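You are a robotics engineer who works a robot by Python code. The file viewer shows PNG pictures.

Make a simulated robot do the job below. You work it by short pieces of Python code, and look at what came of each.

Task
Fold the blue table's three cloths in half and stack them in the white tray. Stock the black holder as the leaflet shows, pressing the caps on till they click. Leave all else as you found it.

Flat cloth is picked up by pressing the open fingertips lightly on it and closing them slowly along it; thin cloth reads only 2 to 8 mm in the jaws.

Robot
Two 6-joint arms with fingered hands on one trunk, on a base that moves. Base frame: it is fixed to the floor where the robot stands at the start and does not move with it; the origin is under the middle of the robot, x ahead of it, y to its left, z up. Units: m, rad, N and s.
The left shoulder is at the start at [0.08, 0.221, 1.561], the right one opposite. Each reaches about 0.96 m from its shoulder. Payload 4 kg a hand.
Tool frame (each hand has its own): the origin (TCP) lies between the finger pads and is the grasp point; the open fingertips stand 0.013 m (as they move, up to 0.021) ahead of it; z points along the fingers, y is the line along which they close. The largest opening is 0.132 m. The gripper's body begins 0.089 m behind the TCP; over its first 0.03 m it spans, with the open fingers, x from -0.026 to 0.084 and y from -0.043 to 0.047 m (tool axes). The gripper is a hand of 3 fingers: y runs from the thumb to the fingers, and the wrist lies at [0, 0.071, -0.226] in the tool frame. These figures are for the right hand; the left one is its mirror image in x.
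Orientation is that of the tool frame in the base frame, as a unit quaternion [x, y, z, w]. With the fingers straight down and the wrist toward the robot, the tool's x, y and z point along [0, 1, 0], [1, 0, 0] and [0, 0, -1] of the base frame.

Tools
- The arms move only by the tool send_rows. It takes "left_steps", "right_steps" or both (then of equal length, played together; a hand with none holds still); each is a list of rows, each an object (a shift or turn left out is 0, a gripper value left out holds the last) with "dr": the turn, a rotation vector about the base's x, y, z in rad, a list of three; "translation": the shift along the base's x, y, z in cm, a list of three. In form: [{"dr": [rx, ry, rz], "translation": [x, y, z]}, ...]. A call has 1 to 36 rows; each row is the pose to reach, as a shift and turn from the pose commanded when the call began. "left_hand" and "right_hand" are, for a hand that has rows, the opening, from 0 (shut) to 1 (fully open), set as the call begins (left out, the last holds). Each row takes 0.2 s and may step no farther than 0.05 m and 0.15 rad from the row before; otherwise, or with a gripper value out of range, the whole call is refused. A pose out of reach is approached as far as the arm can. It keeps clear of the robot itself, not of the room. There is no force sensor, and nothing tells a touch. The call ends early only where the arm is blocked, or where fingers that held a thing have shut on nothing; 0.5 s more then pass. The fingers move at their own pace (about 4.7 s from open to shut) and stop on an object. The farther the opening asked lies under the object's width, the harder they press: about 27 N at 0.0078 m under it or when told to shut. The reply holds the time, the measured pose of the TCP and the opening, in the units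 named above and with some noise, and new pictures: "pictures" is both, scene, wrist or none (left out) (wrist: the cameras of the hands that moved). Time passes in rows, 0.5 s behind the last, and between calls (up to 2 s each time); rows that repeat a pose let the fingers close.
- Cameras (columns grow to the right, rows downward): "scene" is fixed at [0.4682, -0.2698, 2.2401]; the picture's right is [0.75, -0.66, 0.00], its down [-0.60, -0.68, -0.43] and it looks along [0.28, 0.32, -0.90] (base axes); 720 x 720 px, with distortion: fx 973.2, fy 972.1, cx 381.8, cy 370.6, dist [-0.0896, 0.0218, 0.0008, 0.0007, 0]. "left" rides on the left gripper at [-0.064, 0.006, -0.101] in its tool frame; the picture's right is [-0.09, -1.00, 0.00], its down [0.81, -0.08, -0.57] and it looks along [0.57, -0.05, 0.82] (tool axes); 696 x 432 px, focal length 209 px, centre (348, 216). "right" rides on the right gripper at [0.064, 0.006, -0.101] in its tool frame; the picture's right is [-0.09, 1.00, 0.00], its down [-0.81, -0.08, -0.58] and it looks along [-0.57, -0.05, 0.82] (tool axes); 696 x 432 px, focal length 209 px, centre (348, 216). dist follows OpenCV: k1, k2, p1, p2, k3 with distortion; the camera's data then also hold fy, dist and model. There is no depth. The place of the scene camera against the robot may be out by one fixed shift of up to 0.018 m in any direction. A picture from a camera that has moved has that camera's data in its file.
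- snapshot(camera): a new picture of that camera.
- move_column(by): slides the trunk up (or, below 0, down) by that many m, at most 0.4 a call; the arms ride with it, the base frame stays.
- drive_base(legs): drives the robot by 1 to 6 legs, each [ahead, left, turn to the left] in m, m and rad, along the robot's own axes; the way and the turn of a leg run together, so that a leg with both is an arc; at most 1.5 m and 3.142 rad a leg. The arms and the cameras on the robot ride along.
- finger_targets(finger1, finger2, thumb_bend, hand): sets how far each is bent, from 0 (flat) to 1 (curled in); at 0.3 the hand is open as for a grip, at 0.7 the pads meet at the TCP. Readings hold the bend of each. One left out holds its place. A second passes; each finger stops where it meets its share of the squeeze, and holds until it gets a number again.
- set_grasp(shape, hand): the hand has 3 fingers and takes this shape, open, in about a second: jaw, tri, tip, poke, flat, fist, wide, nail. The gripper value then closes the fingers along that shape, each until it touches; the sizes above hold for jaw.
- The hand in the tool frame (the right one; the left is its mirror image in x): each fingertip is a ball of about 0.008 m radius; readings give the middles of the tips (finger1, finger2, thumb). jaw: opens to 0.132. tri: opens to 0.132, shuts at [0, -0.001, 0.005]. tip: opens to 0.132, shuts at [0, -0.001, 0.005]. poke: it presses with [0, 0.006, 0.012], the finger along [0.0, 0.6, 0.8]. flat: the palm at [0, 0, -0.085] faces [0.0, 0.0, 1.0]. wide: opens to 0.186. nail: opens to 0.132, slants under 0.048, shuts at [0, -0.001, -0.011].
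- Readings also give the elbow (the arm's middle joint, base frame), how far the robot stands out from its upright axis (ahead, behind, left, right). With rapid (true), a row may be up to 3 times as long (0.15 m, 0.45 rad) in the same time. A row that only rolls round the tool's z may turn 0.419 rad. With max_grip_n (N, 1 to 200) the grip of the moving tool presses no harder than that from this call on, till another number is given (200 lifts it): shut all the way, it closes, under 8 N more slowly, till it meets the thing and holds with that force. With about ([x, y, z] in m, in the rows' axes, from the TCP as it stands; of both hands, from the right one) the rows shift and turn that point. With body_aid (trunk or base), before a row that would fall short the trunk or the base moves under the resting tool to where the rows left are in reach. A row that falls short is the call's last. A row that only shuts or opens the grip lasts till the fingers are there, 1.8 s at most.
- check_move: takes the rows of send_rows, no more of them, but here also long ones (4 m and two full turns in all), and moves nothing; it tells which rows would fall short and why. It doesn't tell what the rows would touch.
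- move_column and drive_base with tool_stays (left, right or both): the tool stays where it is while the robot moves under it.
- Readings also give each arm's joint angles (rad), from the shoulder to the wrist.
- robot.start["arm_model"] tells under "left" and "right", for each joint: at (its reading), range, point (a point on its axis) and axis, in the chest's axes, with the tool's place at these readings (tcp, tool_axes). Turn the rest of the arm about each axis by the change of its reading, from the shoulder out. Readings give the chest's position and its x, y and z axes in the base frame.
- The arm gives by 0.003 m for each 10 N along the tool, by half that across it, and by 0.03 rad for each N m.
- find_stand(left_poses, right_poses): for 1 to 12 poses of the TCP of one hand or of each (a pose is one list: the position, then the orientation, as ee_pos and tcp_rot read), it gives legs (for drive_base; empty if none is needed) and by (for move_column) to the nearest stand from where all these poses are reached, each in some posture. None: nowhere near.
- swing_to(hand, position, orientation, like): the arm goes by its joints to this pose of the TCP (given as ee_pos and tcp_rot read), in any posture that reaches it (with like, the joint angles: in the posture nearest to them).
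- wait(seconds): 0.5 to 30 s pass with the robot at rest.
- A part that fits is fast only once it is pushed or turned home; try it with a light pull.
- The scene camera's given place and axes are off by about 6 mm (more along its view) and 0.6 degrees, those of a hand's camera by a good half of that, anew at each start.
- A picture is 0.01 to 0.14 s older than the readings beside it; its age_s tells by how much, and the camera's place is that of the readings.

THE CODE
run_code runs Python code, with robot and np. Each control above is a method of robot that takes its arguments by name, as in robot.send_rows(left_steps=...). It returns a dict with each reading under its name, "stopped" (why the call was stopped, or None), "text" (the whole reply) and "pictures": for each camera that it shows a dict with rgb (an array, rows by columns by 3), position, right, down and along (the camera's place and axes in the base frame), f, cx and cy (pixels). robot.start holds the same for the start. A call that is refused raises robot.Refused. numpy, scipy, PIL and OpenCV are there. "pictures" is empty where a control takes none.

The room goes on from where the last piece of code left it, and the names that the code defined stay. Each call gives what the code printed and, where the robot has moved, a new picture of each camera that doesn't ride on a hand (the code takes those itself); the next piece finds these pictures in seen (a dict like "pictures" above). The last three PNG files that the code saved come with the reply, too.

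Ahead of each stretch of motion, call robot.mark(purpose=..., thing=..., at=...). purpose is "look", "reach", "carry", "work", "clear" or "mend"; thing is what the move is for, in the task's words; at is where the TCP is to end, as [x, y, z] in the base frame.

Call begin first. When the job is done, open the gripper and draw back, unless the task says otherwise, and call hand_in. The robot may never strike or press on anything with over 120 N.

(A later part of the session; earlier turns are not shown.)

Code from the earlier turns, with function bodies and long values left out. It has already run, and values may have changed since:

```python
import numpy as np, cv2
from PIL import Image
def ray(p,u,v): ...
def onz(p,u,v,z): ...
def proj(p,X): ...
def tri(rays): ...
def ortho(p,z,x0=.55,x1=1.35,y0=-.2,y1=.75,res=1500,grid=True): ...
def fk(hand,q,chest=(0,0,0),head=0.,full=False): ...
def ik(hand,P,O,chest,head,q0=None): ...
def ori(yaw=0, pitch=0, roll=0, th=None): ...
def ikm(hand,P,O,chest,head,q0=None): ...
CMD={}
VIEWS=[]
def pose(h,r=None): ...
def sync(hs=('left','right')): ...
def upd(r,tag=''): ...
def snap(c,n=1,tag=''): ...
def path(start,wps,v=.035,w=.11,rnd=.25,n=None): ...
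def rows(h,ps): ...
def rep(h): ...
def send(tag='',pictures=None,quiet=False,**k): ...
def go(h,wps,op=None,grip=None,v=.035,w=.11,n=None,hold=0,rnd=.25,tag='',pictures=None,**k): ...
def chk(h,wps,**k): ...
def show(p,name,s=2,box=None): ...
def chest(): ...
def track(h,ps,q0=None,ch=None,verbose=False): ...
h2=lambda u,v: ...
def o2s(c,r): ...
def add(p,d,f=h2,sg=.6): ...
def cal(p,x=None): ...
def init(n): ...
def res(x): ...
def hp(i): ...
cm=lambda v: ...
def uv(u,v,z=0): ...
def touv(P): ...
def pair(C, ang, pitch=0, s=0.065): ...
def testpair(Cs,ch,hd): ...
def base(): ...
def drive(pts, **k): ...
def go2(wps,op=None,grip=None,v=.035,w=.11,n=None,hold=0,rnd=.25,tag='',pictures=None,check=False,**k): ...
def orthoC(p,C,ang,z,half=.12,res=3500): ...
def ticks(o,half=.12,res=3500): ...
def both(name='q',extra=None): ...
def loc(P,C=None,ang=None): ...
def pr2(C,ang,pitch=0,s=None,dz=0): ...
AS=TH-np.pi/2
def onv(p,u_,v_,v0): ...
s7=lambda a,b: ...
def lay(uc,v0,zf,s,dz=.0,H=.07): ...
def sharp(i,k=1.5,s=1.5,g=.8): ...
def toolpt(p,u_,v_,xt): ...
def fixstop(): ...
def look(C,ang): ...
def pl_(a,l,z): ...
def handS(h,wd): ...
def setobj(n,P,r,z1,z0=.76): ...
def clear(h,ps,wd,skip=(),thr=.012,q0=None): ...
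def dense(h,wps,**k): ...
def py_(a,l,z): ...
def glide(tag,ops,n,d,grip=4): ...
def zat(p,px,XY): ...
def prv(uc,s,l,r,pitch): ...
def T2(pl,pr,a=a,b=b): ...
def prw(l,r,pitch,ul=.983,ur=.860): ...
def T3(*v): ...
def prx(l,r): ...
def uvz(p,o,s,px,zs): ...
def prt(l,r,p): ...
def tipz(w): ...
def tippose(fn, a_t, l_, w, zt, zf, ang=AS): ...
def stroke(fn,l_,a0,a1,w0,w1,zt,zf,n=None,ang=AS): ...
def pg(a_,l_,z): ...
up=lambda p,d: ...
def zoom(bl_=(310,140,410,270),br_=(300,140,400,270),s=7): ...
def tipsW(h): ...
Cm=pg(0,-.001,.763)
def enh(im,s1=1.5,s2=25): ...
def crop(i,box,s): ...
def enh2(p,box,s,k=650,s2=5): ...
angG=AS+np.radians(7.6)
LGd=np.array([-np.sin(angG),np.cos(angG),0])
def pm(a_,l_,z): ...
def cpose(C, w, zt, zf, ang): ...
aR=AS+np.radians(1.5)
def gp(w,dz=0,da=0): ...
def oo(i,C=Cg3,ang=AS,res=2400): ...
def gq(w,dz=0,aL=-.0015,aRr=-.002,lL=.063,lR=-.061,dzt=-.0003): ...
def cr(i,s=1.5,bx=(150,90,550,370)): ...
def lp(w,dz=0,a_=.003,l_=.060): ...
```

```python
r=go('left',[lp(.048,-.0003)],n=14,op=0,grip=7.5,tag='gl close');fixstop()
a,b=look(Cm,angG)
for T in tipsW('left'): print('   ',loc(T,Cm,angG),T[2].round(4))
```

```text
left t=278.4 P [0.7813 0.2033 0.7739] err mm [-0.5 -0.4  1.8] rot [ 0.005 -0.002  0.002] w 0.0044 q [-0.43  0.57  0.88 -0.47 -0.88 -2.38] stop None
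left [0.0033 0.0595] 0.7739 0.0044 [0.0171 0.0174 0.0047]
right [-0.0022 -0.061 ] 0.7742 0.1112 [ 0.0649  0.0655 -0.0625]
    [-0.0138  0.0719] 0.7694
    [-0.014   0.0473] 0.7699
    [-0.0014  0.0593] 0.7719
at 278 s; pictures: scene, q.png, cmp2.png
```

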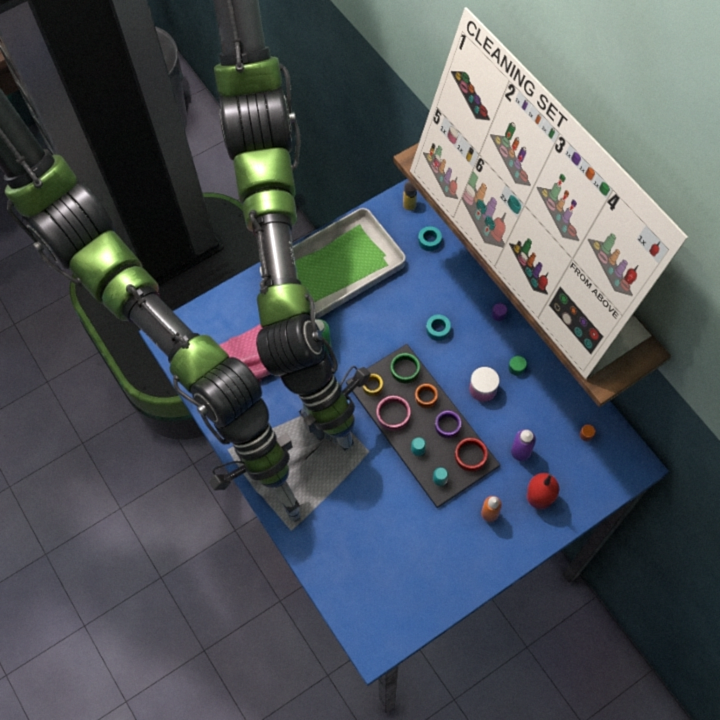

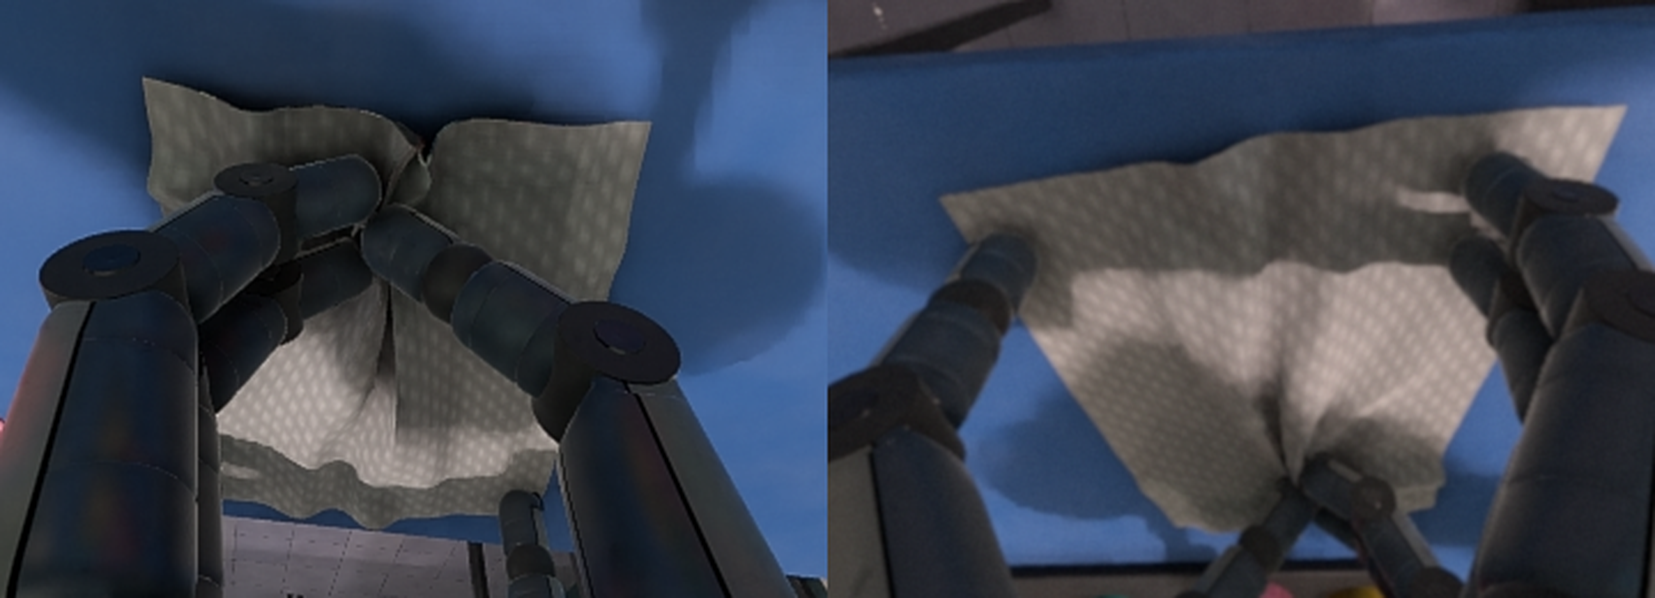

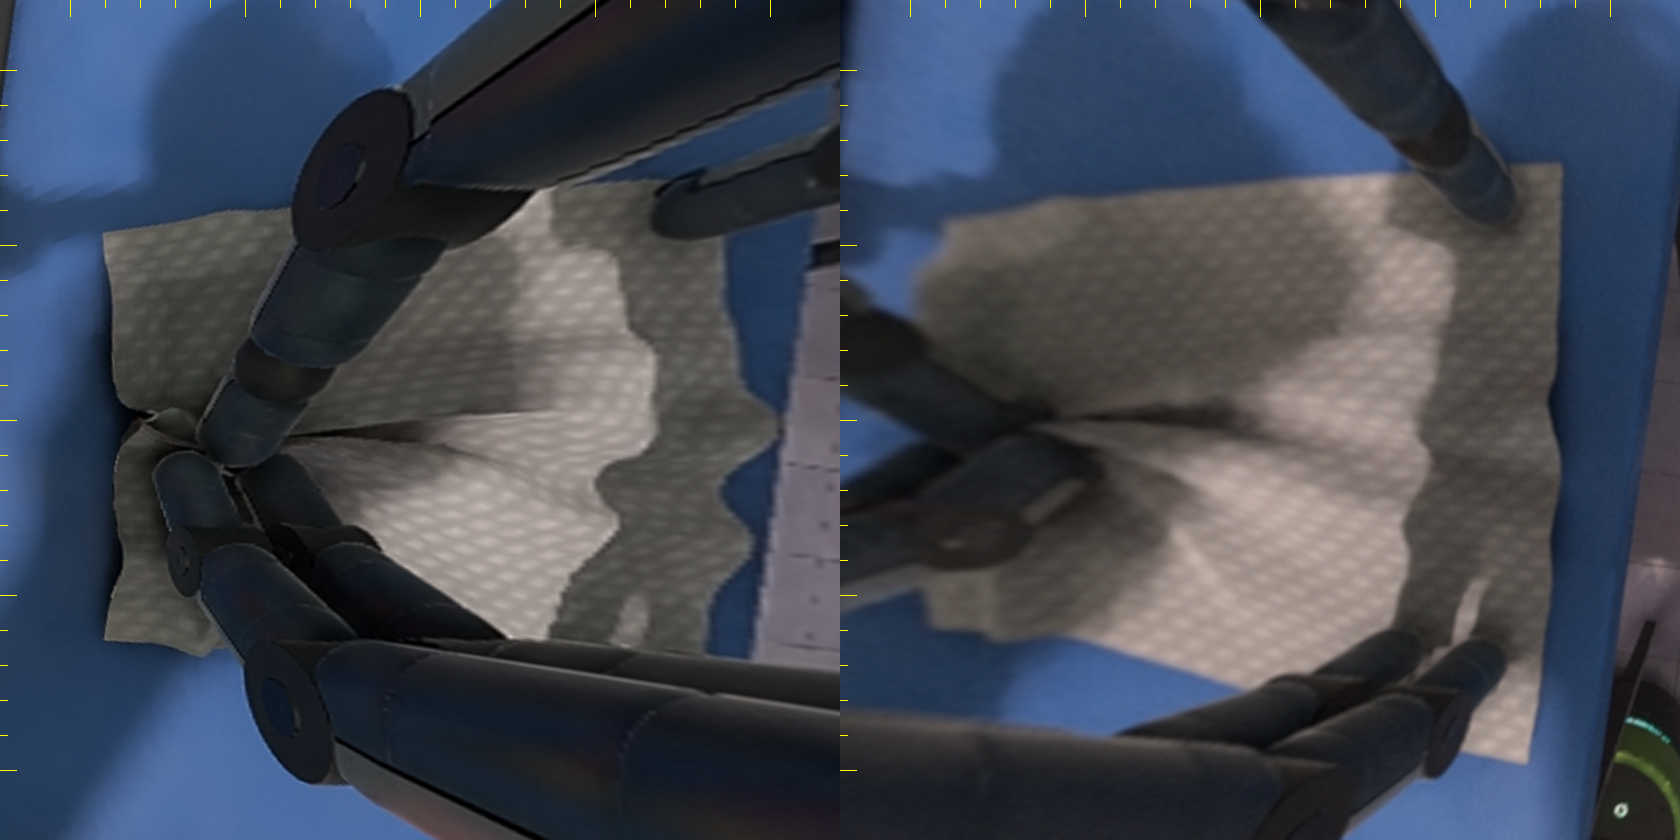

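```python
def rp(w,dz=0,a_=-.012,l_=-.056): return cpose(pm(a_,l_,0),w,.7693+dz,.7672+dz,aR)
robot.mark(purpose='work',thing='grey cloth',at=[float(x) for x in CMD['left'][0]+np.array([0,0,.05])])
PL=(CMD['left'][0]+np.array([0,0,.05])-.006*LGd,CMD['left'][1])
L=path(CMD['left'],[PL],n=7);R=path(CMD['right'],[up(CMD['right'],.025)],n=4);R+=[R[-1]]*3
r=send('tent',left=L,right=R,max_grip_n=9);fixstop()
a,b=look(Cm,angG)
sc=snap('scene',4);show(sharp(sc['rgb']),'s',6,(230,400,390,545))
```

```text
left t=280.2 P [0.7754 0.2034 0.8224] err mm [-0.4 -0.2  0.3] rot [ 0.005 -0.002  0.   ] w 0.0032 q [-0.44  0.55  1.06 -0.43 -1.02 -2.46] stop None
right t=280.2 P [0.6607 0.2074 0.7982] err mm [-0.  -0.   0.2] rot [-0.006  0.006 -0.001] w 0.1184 q [-0.18  0.44  1.17 -0.13 -0.91 -2.95] stop None
left [0.0031 0.0536] 0.8224 0.0032 [0.0174 0.0177 0.0047]
right [-0.002 -0.061] 0.7982 0.1184 [ 0.0684  0.0677 -0.0688]
at 280 s; pictures: scene, q.png, cmp2.png, s.png
```

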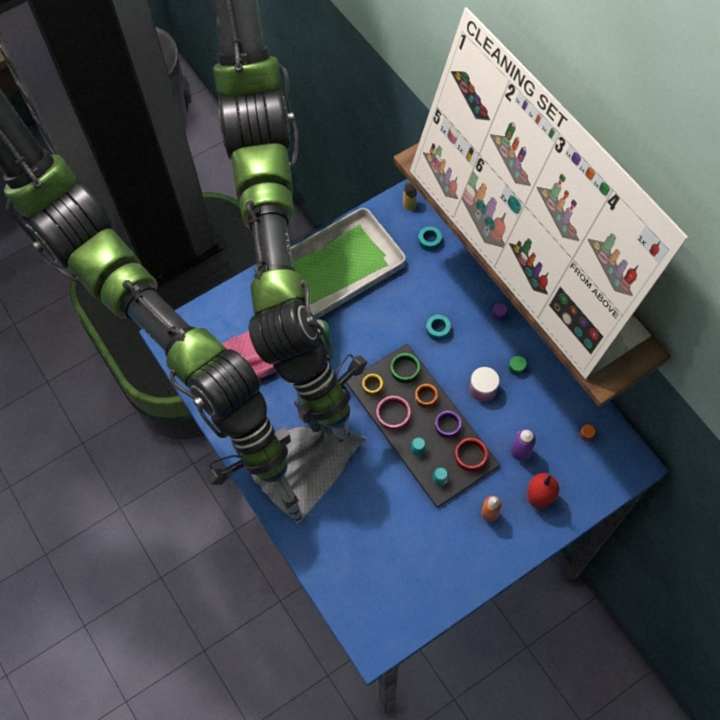

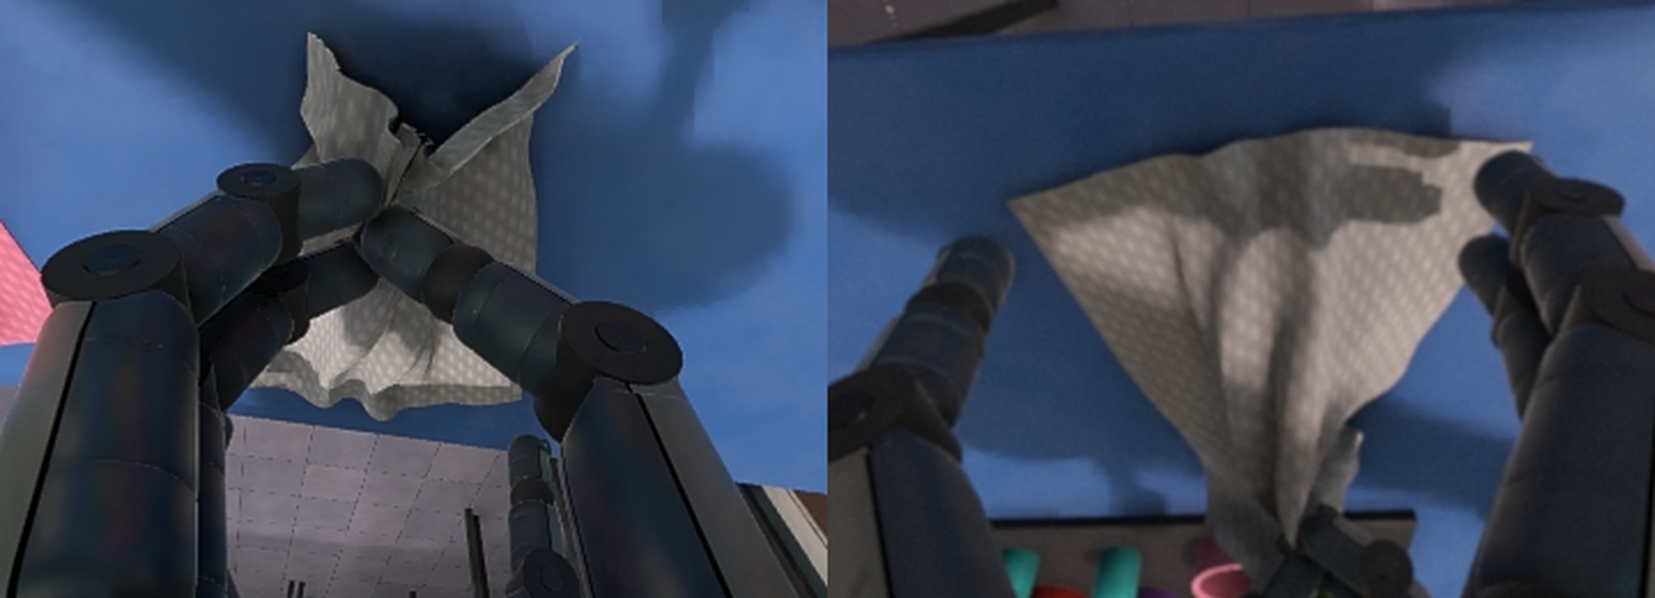

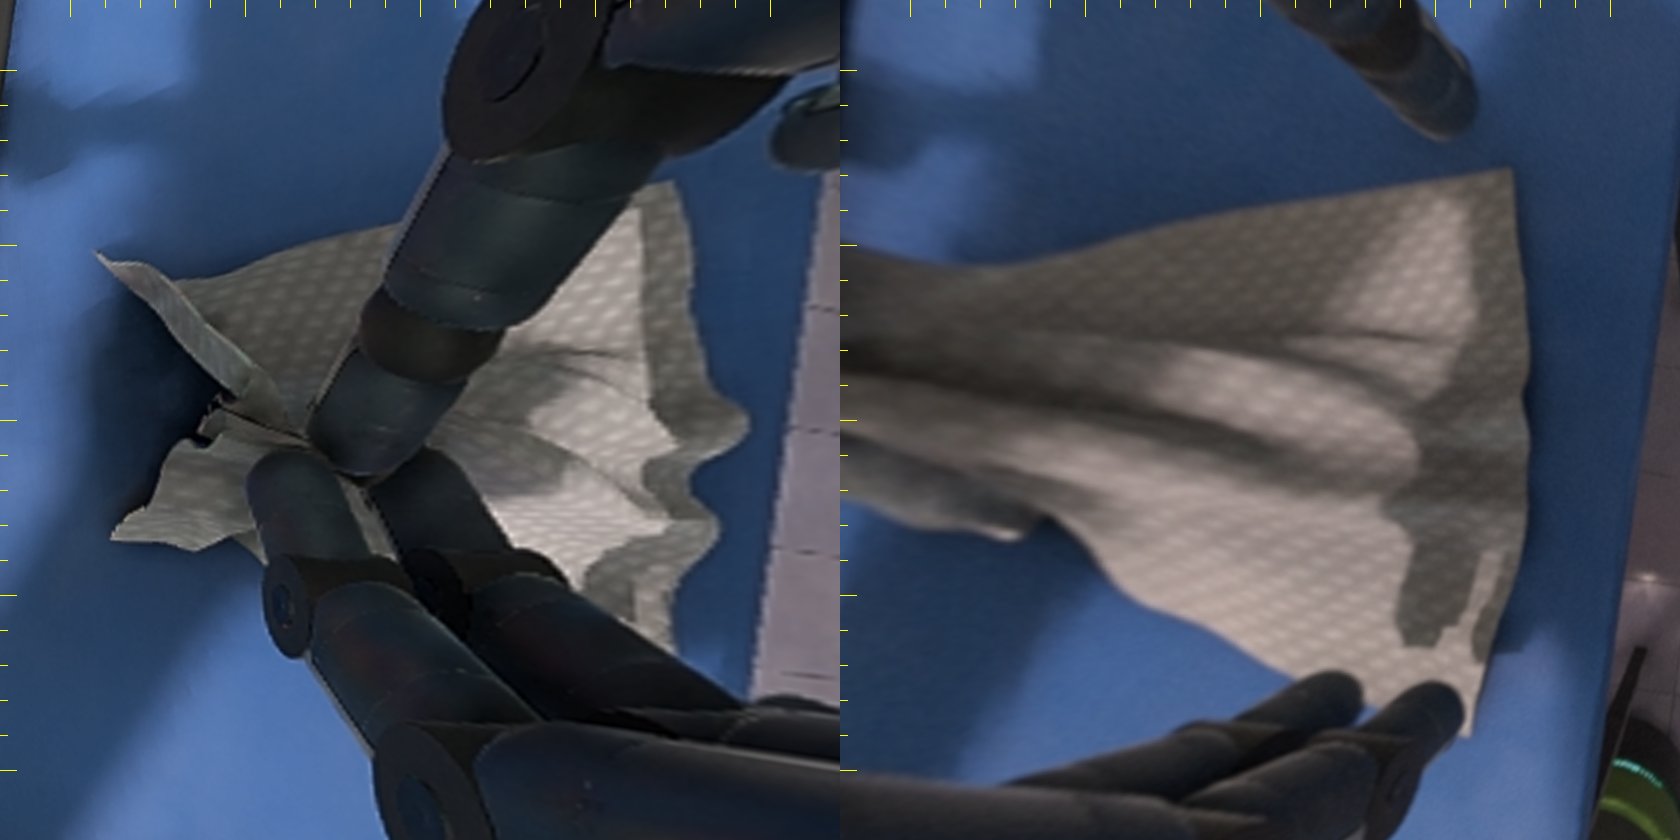

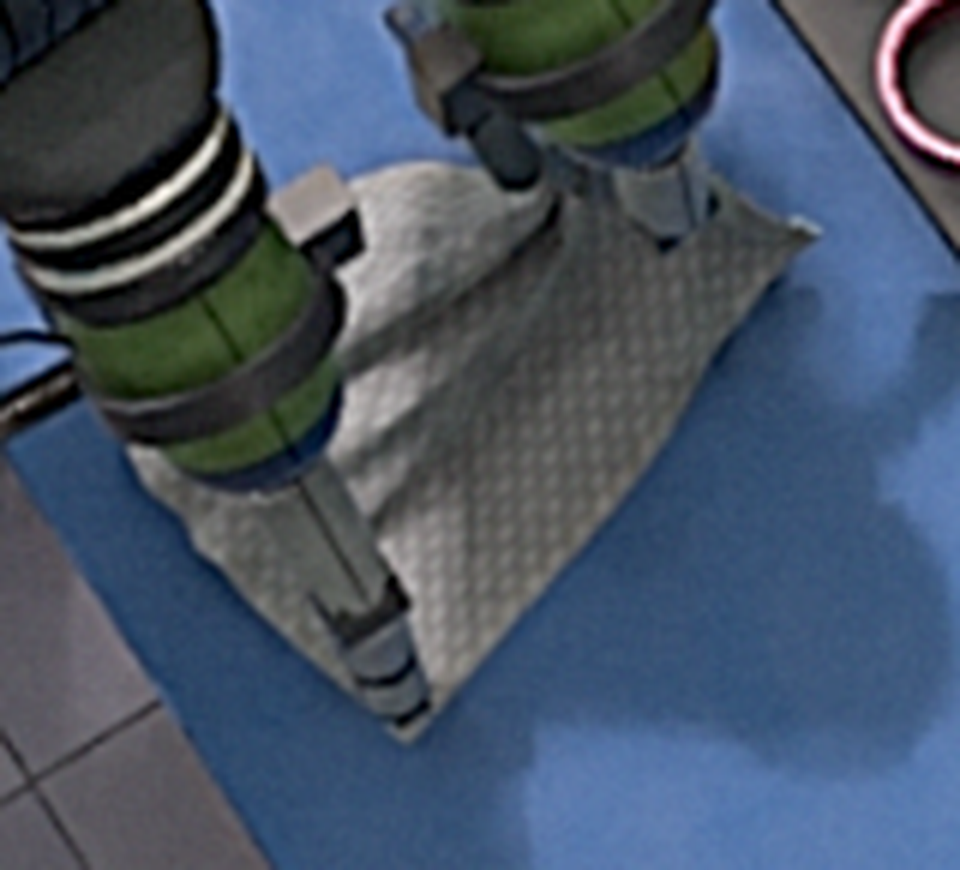

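```python
robot.mark(purpose='reach',thing='grey cloth',at=[float(x) for x in rp(.048,0,-.004,-.052)[0]])
PL=(CMD['left'][0]+np.array([0,0,-.022])+.008*LGd,CMD['left'][1])
L=path(CMD['left'],[PL],n=8);L+=[L[-1]]*4;R=path(CMD['right'],[rp(.048,.024,-.004,-.052)],n=12)
r=send('tent2',left=L,right=R,right_hand=.048/.132);fixstop()
a,b=look(Cm,angG)
```

```text
left t=284.2 P [0.7835 0.2034 0.8004] err mm [-0.3 -0.3  0.3] rot [ 0.005 -0.002  0.002] w 0.0032 q [-0.42  0.55  1.   -0.44 -0.96 -2.44] stop None
right t=284.2 P [0.6693 0.2099 0.7965] err mm [-0.4  0.3 -0.3] rot [ 0.001 -0.003 -0.001] w 0.0488 q [-0.19  0.43  1.18 -0.14 -0.9  -2.93] stop None
left [0.0032 0.0617] 0.8004 0.0032 [0.0174 0.0174 0.0047]
right [-0.0044 -0.0524] 0.7965 0.0488 [ 0.031   0.0315 -0.0336]
at 284 s; pictures: scene, q.png, cmp2.png
```

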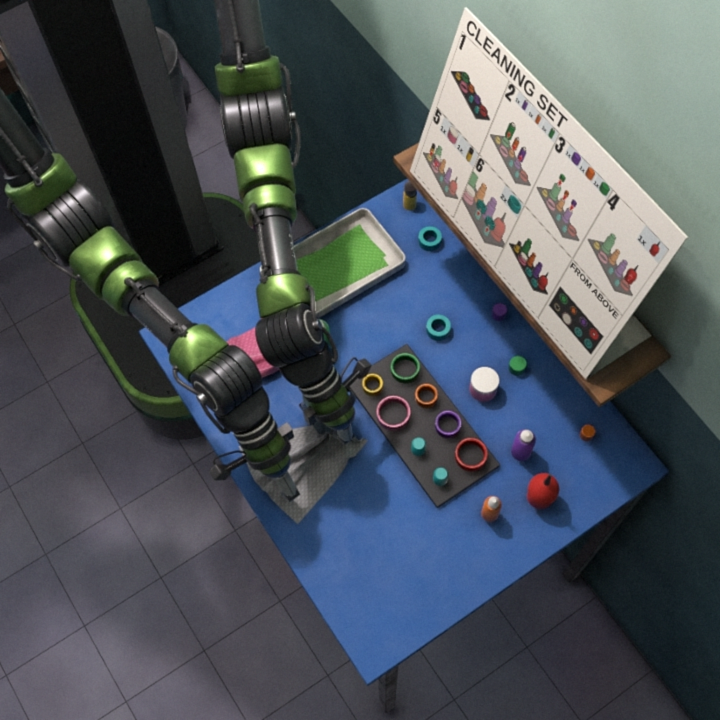

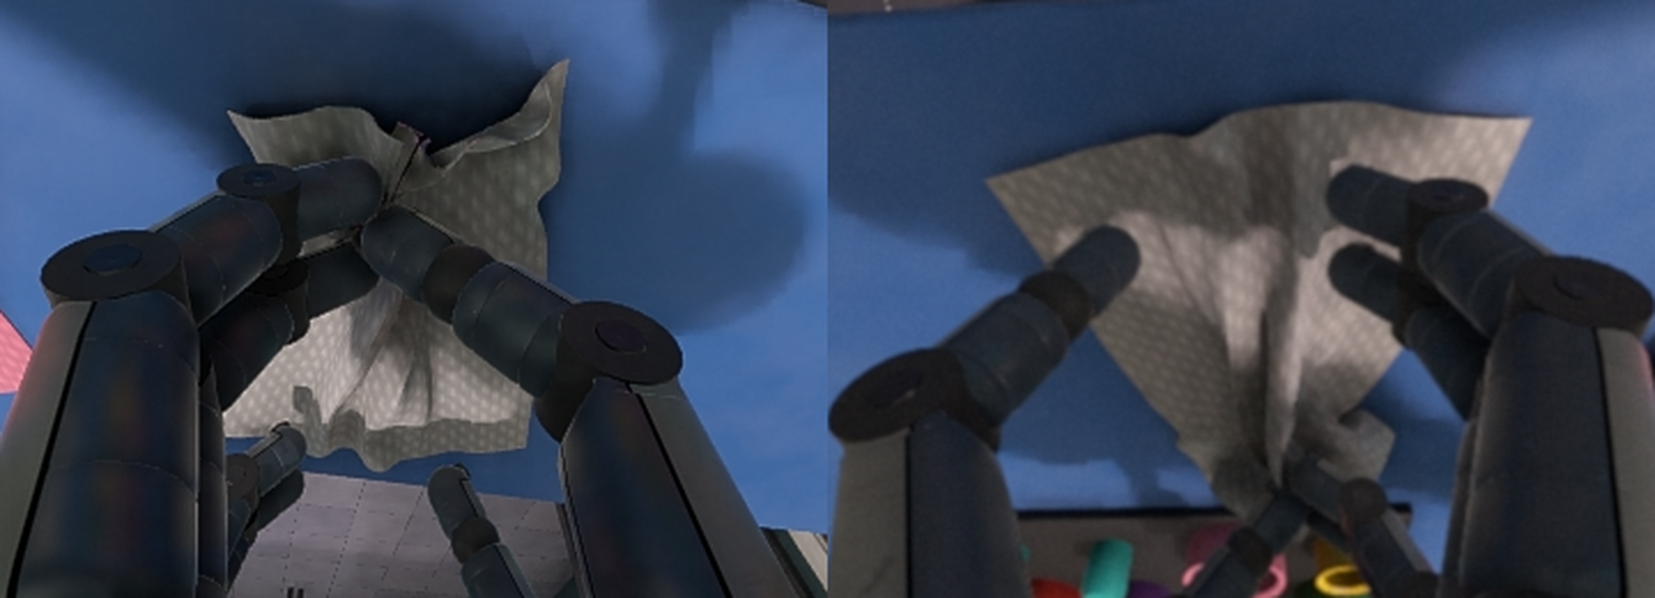

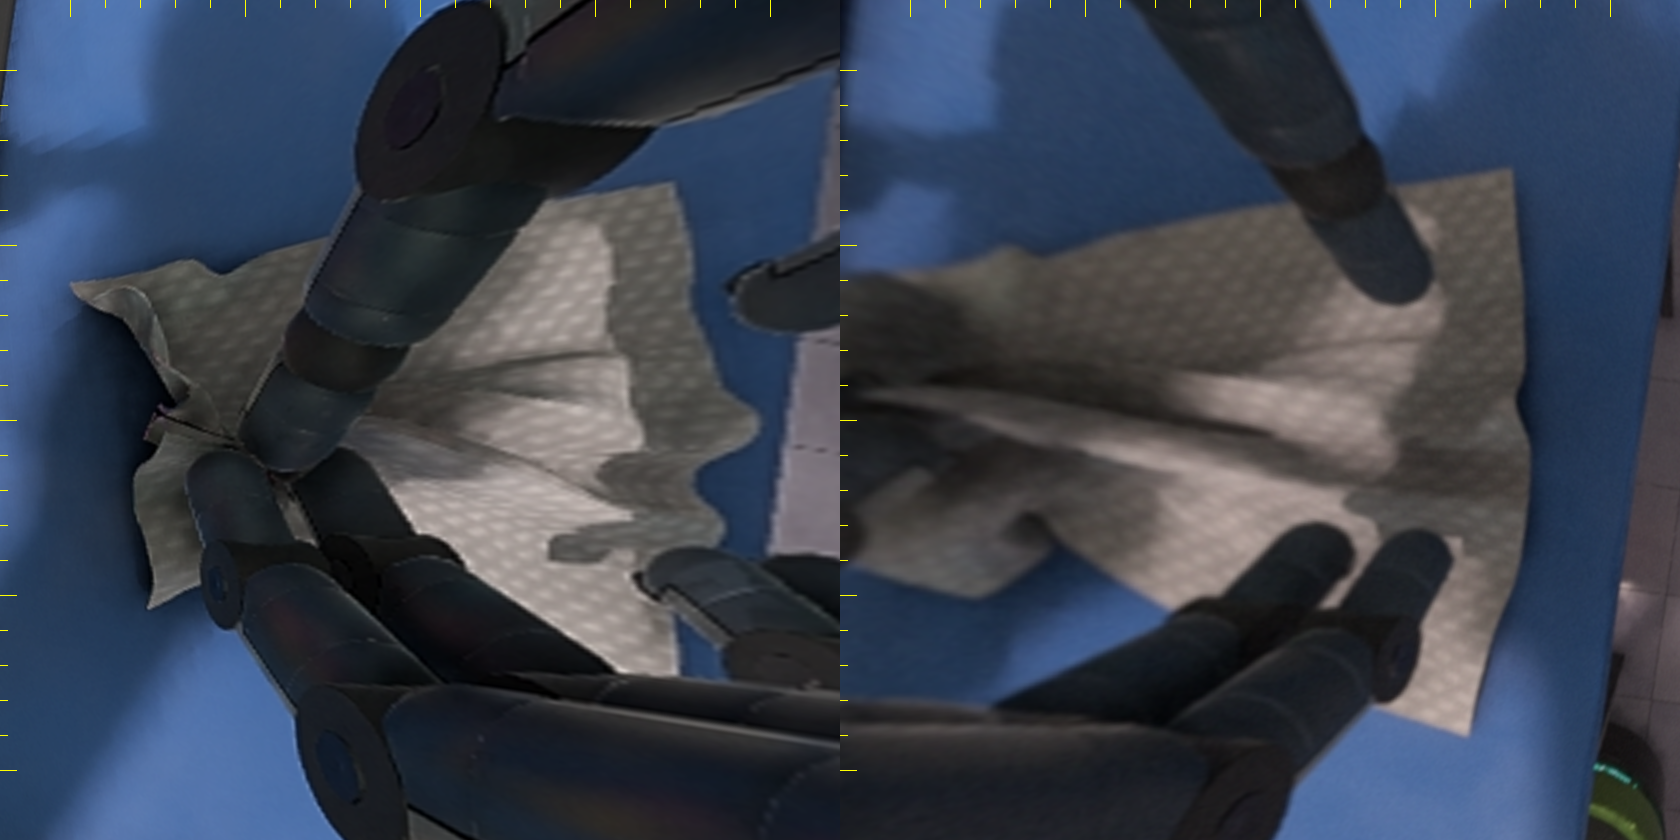

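```python
r=go('right',[rp(.038,.016,-.004,-.053)],n=2,op=.038/.132,tag='gr narrow');fixstop()
r=go('right',[rp(.038,.007,-.004,-.053),rp(.038,0,-.004,-.053)],n=3,tag='gr press');fixstop()
a,b=look(Cm,angG)
for T in tipsW('right'): print('   ',loc(T,Cm,angG),T[2].round(4))
```

```text
right t=285.1 P [0.6685 0.2094 0.789 ] err mm [-0.2 -0.2  0.4] rot [-0.    -0.003 -0.001] w 0.0392 q [-0.19  0.44  1.15 -0.14 -0.88 -2.93] stop None
right t=286.1 P [0.6686 0.2093 0.7753] err mm [-0.1 -0.3  2.7] rot [-0.    -0.003 -0.001] w 0.0392 q [-0.19  0.44  1.09 -0.14 -0.83 -2.92] stop None
left [0.0026 0.0618] 0.8008 0.0032 [0.0174 0.0174 0.0047]
right [-0.0038 -0.0531] 0.7753 0.0392 [ 0.0272  0.0273 -0.0284]
    [-0.0321 -0.0626] 0.7699
    [-0.0296 -0.0385] 0.769
    [ 0.0245 -0.0562] 0.7718
at 286 s; pictures: scene, q.png, cmp2.png
```

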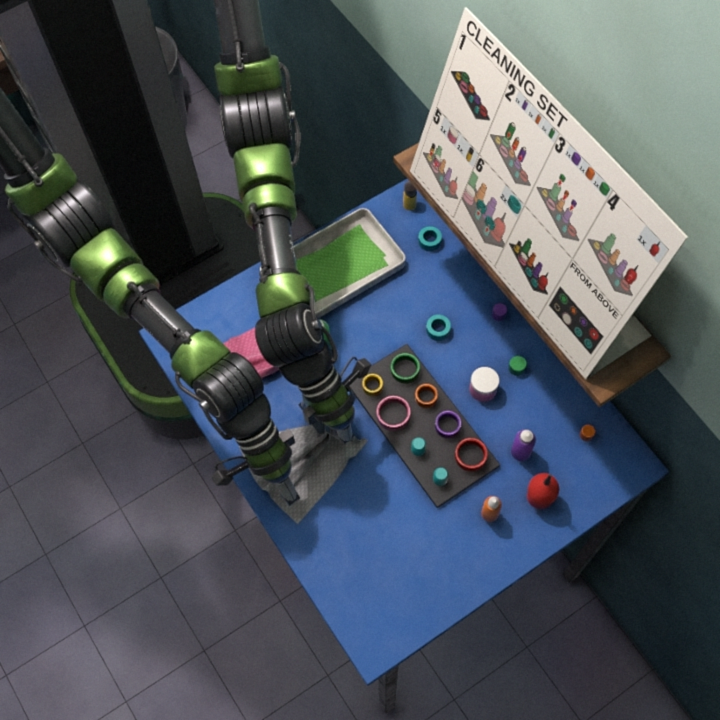

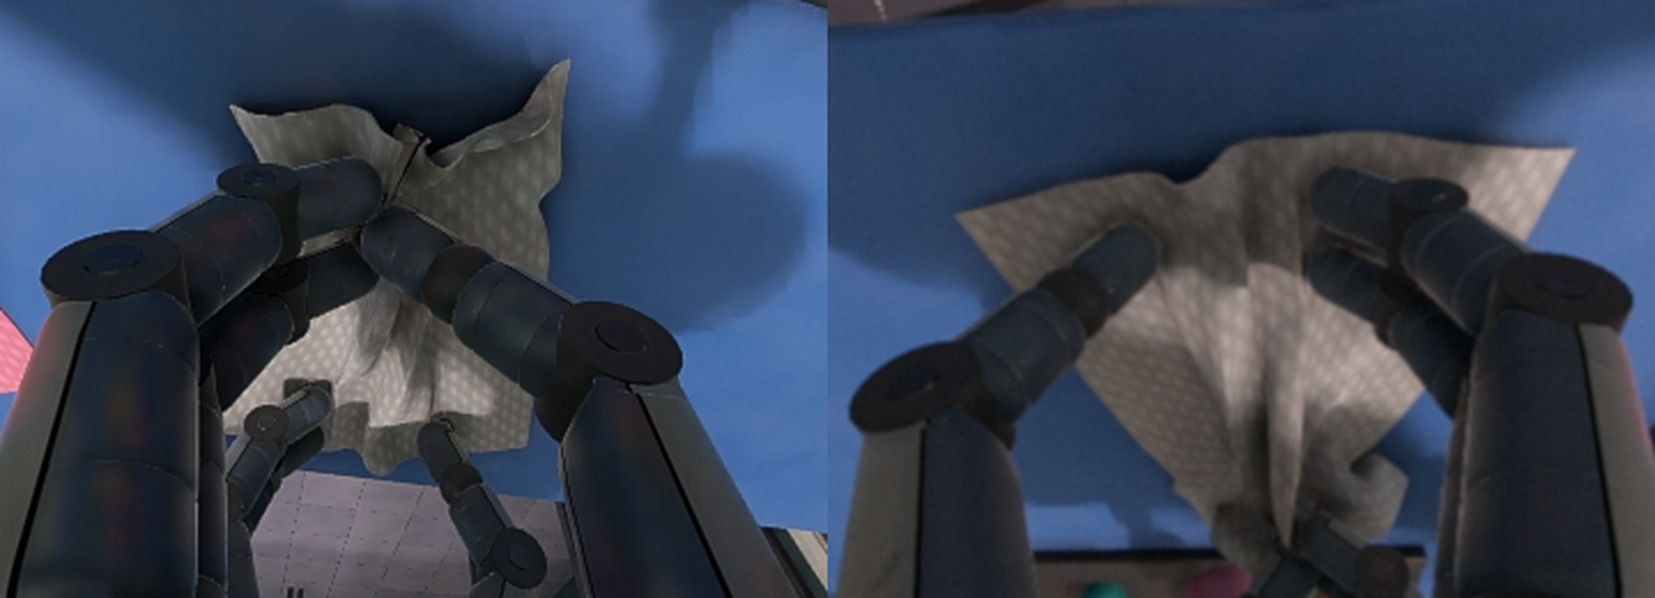

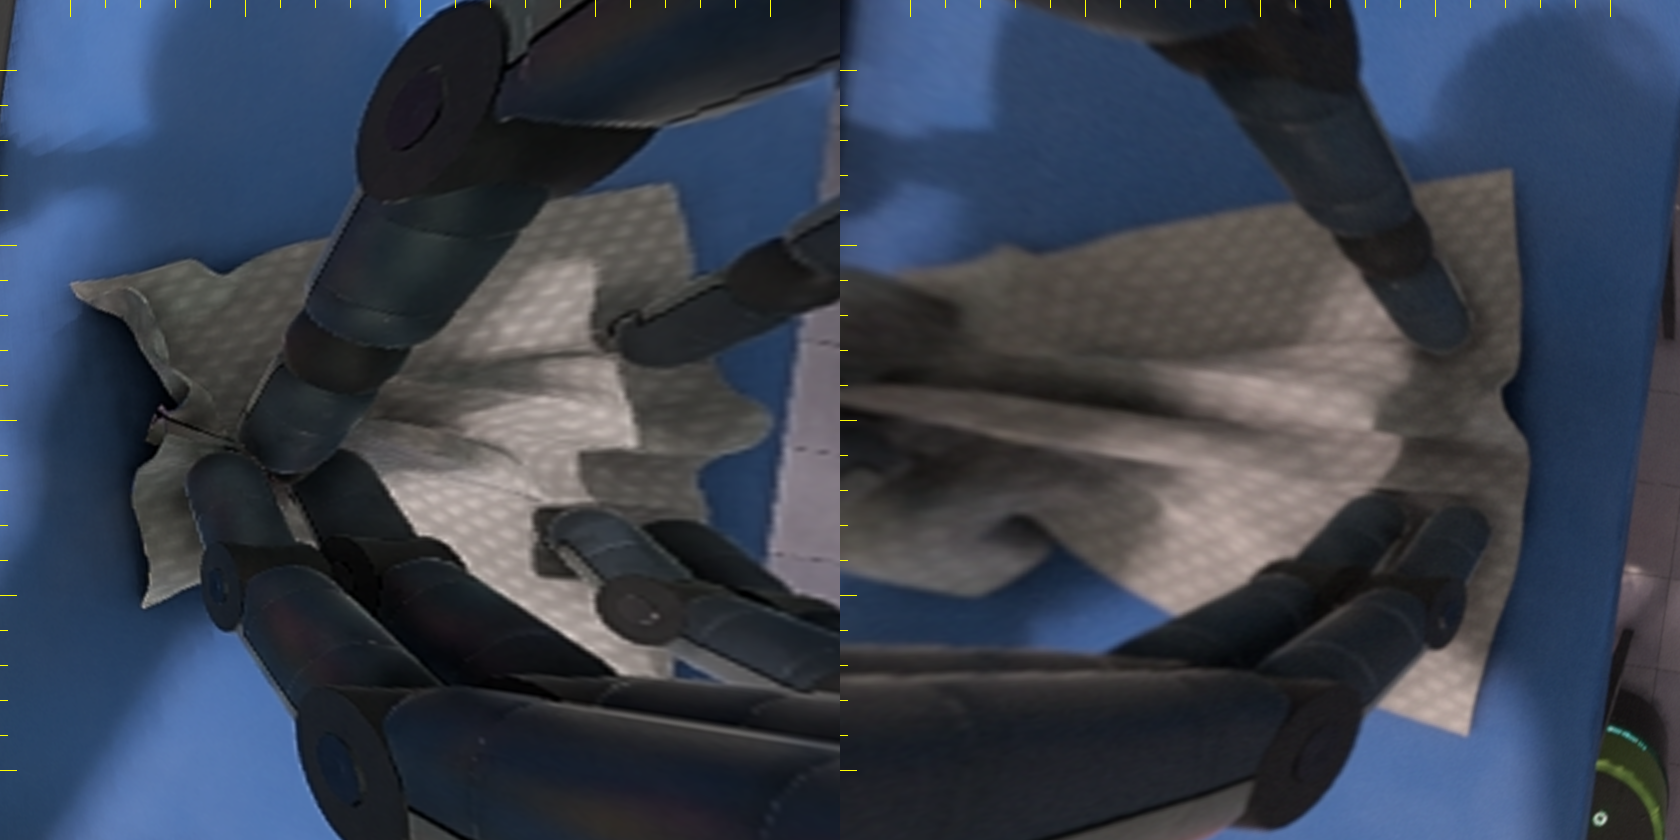

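```python
r=go('right',[rp(.038,-.0003,-.004,-.053)],n=12,op=0,grip=7.5,tag='gr close');fixstop()
a,b=look(Cm,angG)
a,b=zoom((290,125,430,320),(280,125,420,320),6)
for T in tipsW('right'): print('   ',loc(T,Cm,angG),T[2].round(4))
```

```text
right t=290.8 P [0.6691 0.2093 0.7743] err mm [ 0.4 -0.3  2. ] rot [-0.002  0.001 -0.001] w 0.0032 q [-0.19  0.44  1.09 -0.15 -0.83 -2.92] stop None
left [0.003  0.0617] 0.8006 0.0032 [0.0174 0.0169 0.0047]
right [-0.0038 -0.0526] 0.7743 0.0032 [0.0146 0.0174 0.0031]
    [-0.0196 -0.0633] 0.7699
    [-0.0198 -0.0395] 0.7705
    [-0.0068 -0.0519] 0.7714
at 291 s; pictures: scene, q.png, cmp2.png, z.png
```

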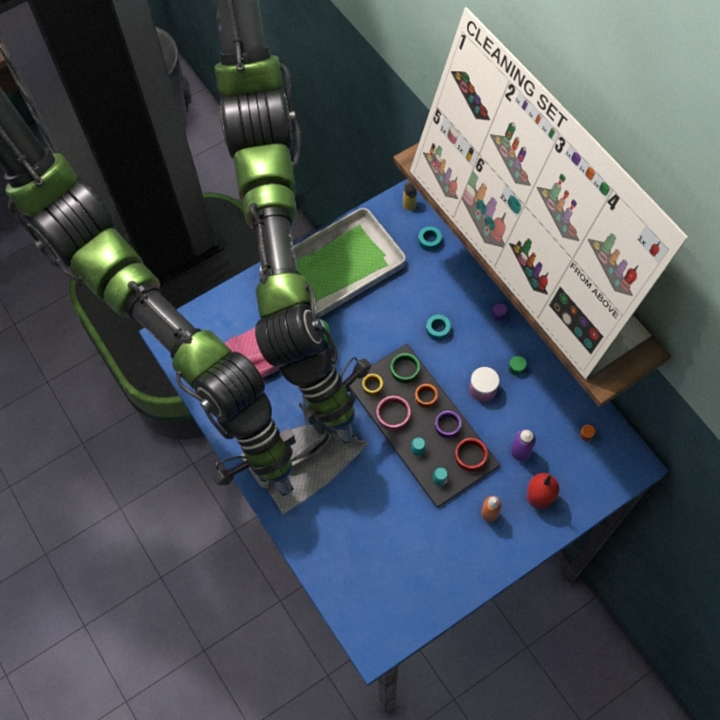

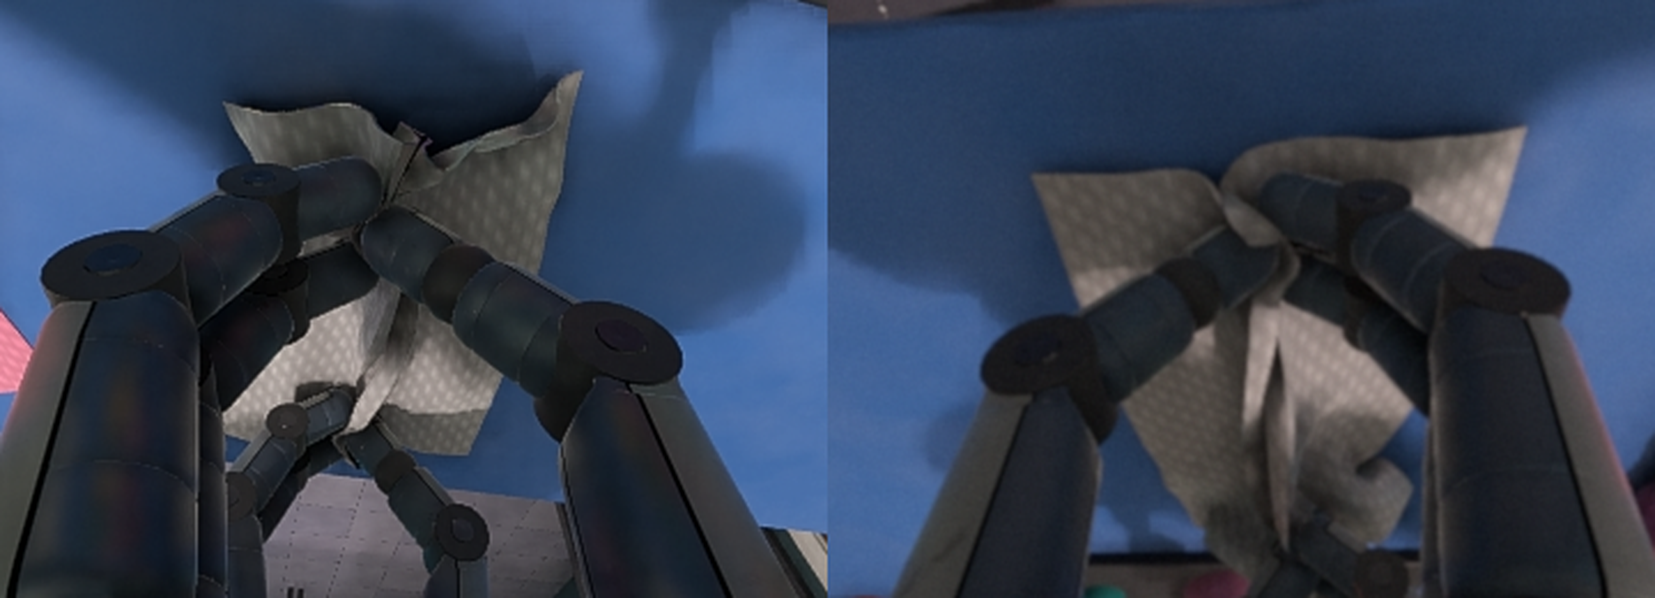

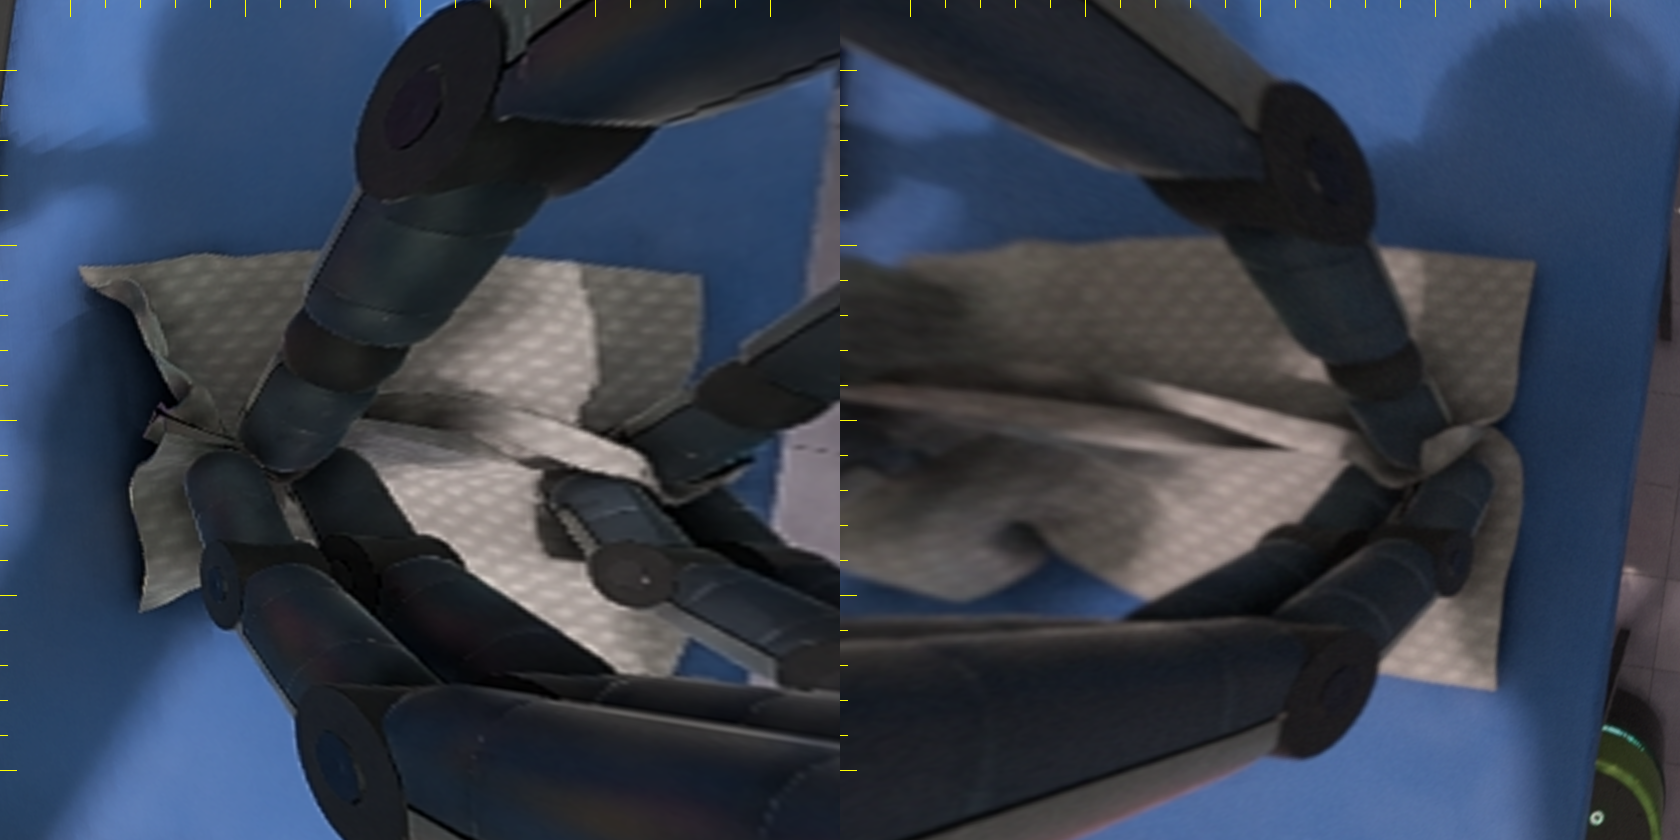

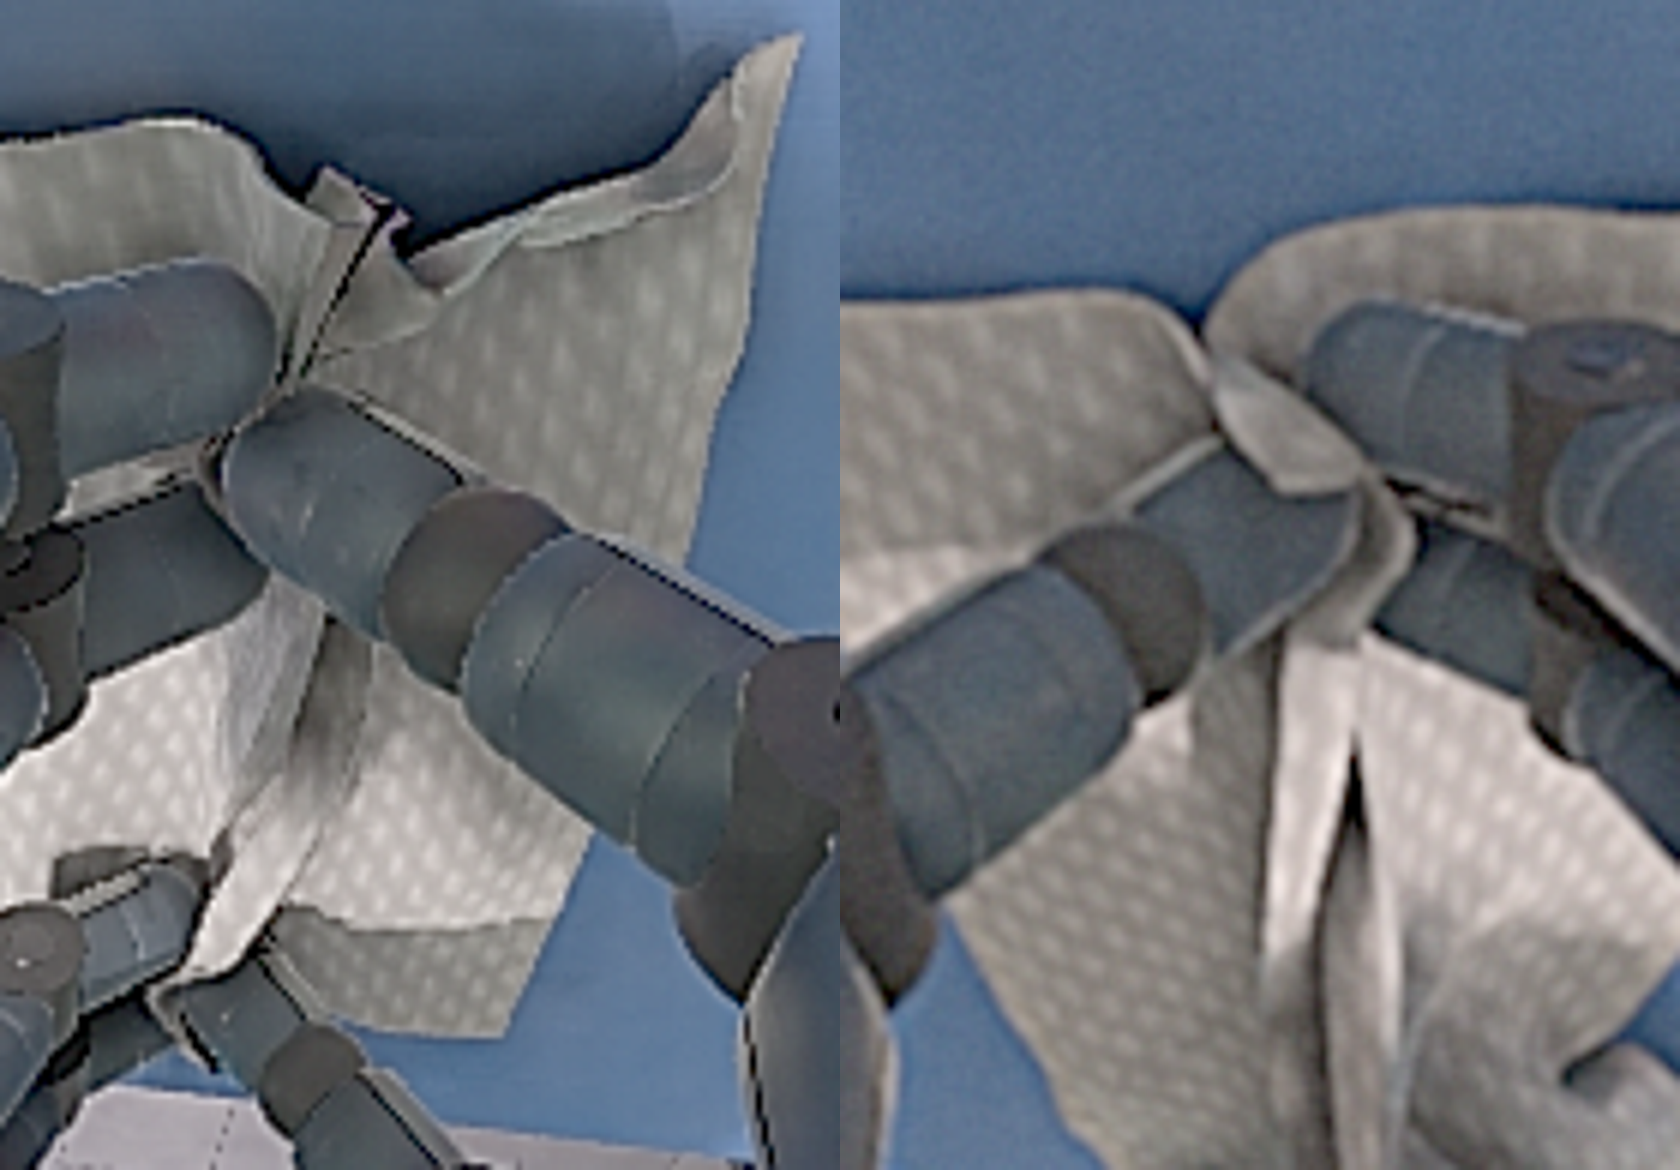

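```python
s=.060
W1=[pr2(uv(.695,.305,.83),AS+.05,1,s),pr2(uv(.697,.36,.91),AS,4,s),pr2(uv(.70,.47,.935),AS,5,s)]
for h in('left','right'):
    ps=path(CMD[h],[w_[h] for w_ in W1],n=16);q=track(h,ps);clear(h,ps,0.003)
    for cz in(1.373,1.431):
        ch=(uv(.815,1.005,cz),AS)
        W2=[pr2(uv(.757,.503,.935),AS,5,s),pr2(uv(.855,.54,.905),AS,13,s),pr2(uv(.898,.545,.872),AS,20,s),pr2(uv(.919,.53,.856),AS,21,s),pr2(uv(.921,.51,.846),AS,21,s),pr2(uv(.921,.54,.83),AS,24,s),pr2(uv(.921,.58,.795),AS,28,s),pr2(uv(.921,.585,.797),AS,12,s),pr2(uv(.921,.62,.84),AS,3,s)]
        ps2=path(W2[0][h],[w_[h] for w_ in W2[1:]],n=30)
        print(cz,end=' ');track(h,ps2,q,ch)
    clear(h,ps2,.003)
```

```text
left n 16 max err 0.0000 min margin 0.31 last q [-0.57  0.13  1.99 -0.4  -1.44 -2.66] max dq 0.09
left clearance {}
1.373 left n 30 max err 0.0000 min margin 0.12 last q [-0.24 -0.39  2.21 -0.18 -1.1  -2.89] max dq 0.1
1.431 left n 30 max err 0.0000 min margin 0.15 last q [-0.24 -0.4   2.05 -0.2  -0.93 -2.85] max dq 0.17
left clearance {'tray': (-0.0064, 21, 0)}
right n 16 max err 0.0000 min margin 0.02 last q [-0.31  0.01  2.13 -0.22 -1.39 -2.88] max dq 0.09
right clearance {'table': (0.0019, 0, 24)}
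1.373 right n 30 max err 0.0000 min margin 0.12 last q [-0.86 -0.07  1.94 -0.56 -1.36 -2.31] max dq 0.07
1.431 right n 30 max err 0.0000 min margin 0.16 last q [-0.86 -0.08  1.78 -0.59 -1.22 -2.21] max dq 0.08
right clearance {'tray': (-0.0064, 21, 0)}
at 291 s; pictures: none, as the robot has not moved
```

```python
robot.mark(purpose='work',thing='grey cloth',at=[float(x) for x in uv(.637,.325,.895)])
r=go2([pr2(uv(.697,.298,.825),AS+.03,1,s),pr2(uv(.697,.325,.895),AS,4,s)],n=11,tag='g lift');fixstop()
a,b=snap('left',3),snap('right',6)
show(np.hstack([a['rgb'][60:360,170:530],b['rgb'][60:360,170:530]]),'q',2.3)
sc=snap('scene',4);show(sharp(sc['rgb']),'s',6,(220,380,380,525))
```

```text
left t=293.7 P [0.7912 0.2293 0.8949] err mm [ 0.  -0.4 -0.1] rot [ 0.005 -0.005 -0.001] w 0.0032 q [-0.43  0.43  1.46 -0.32 -1.19 -2.7 ] stop None
right t=293.7 P [0.6722 0.2446 0.8951] err mm [0.1 0.2 0.1] rot [-0.    -0.002  0.003] w 0.0032 q [-0.21  0.32  1.61 -0.15 -1.18 -2.93] stop None
at 294 s; pictures: scene, q.png, s.png
```

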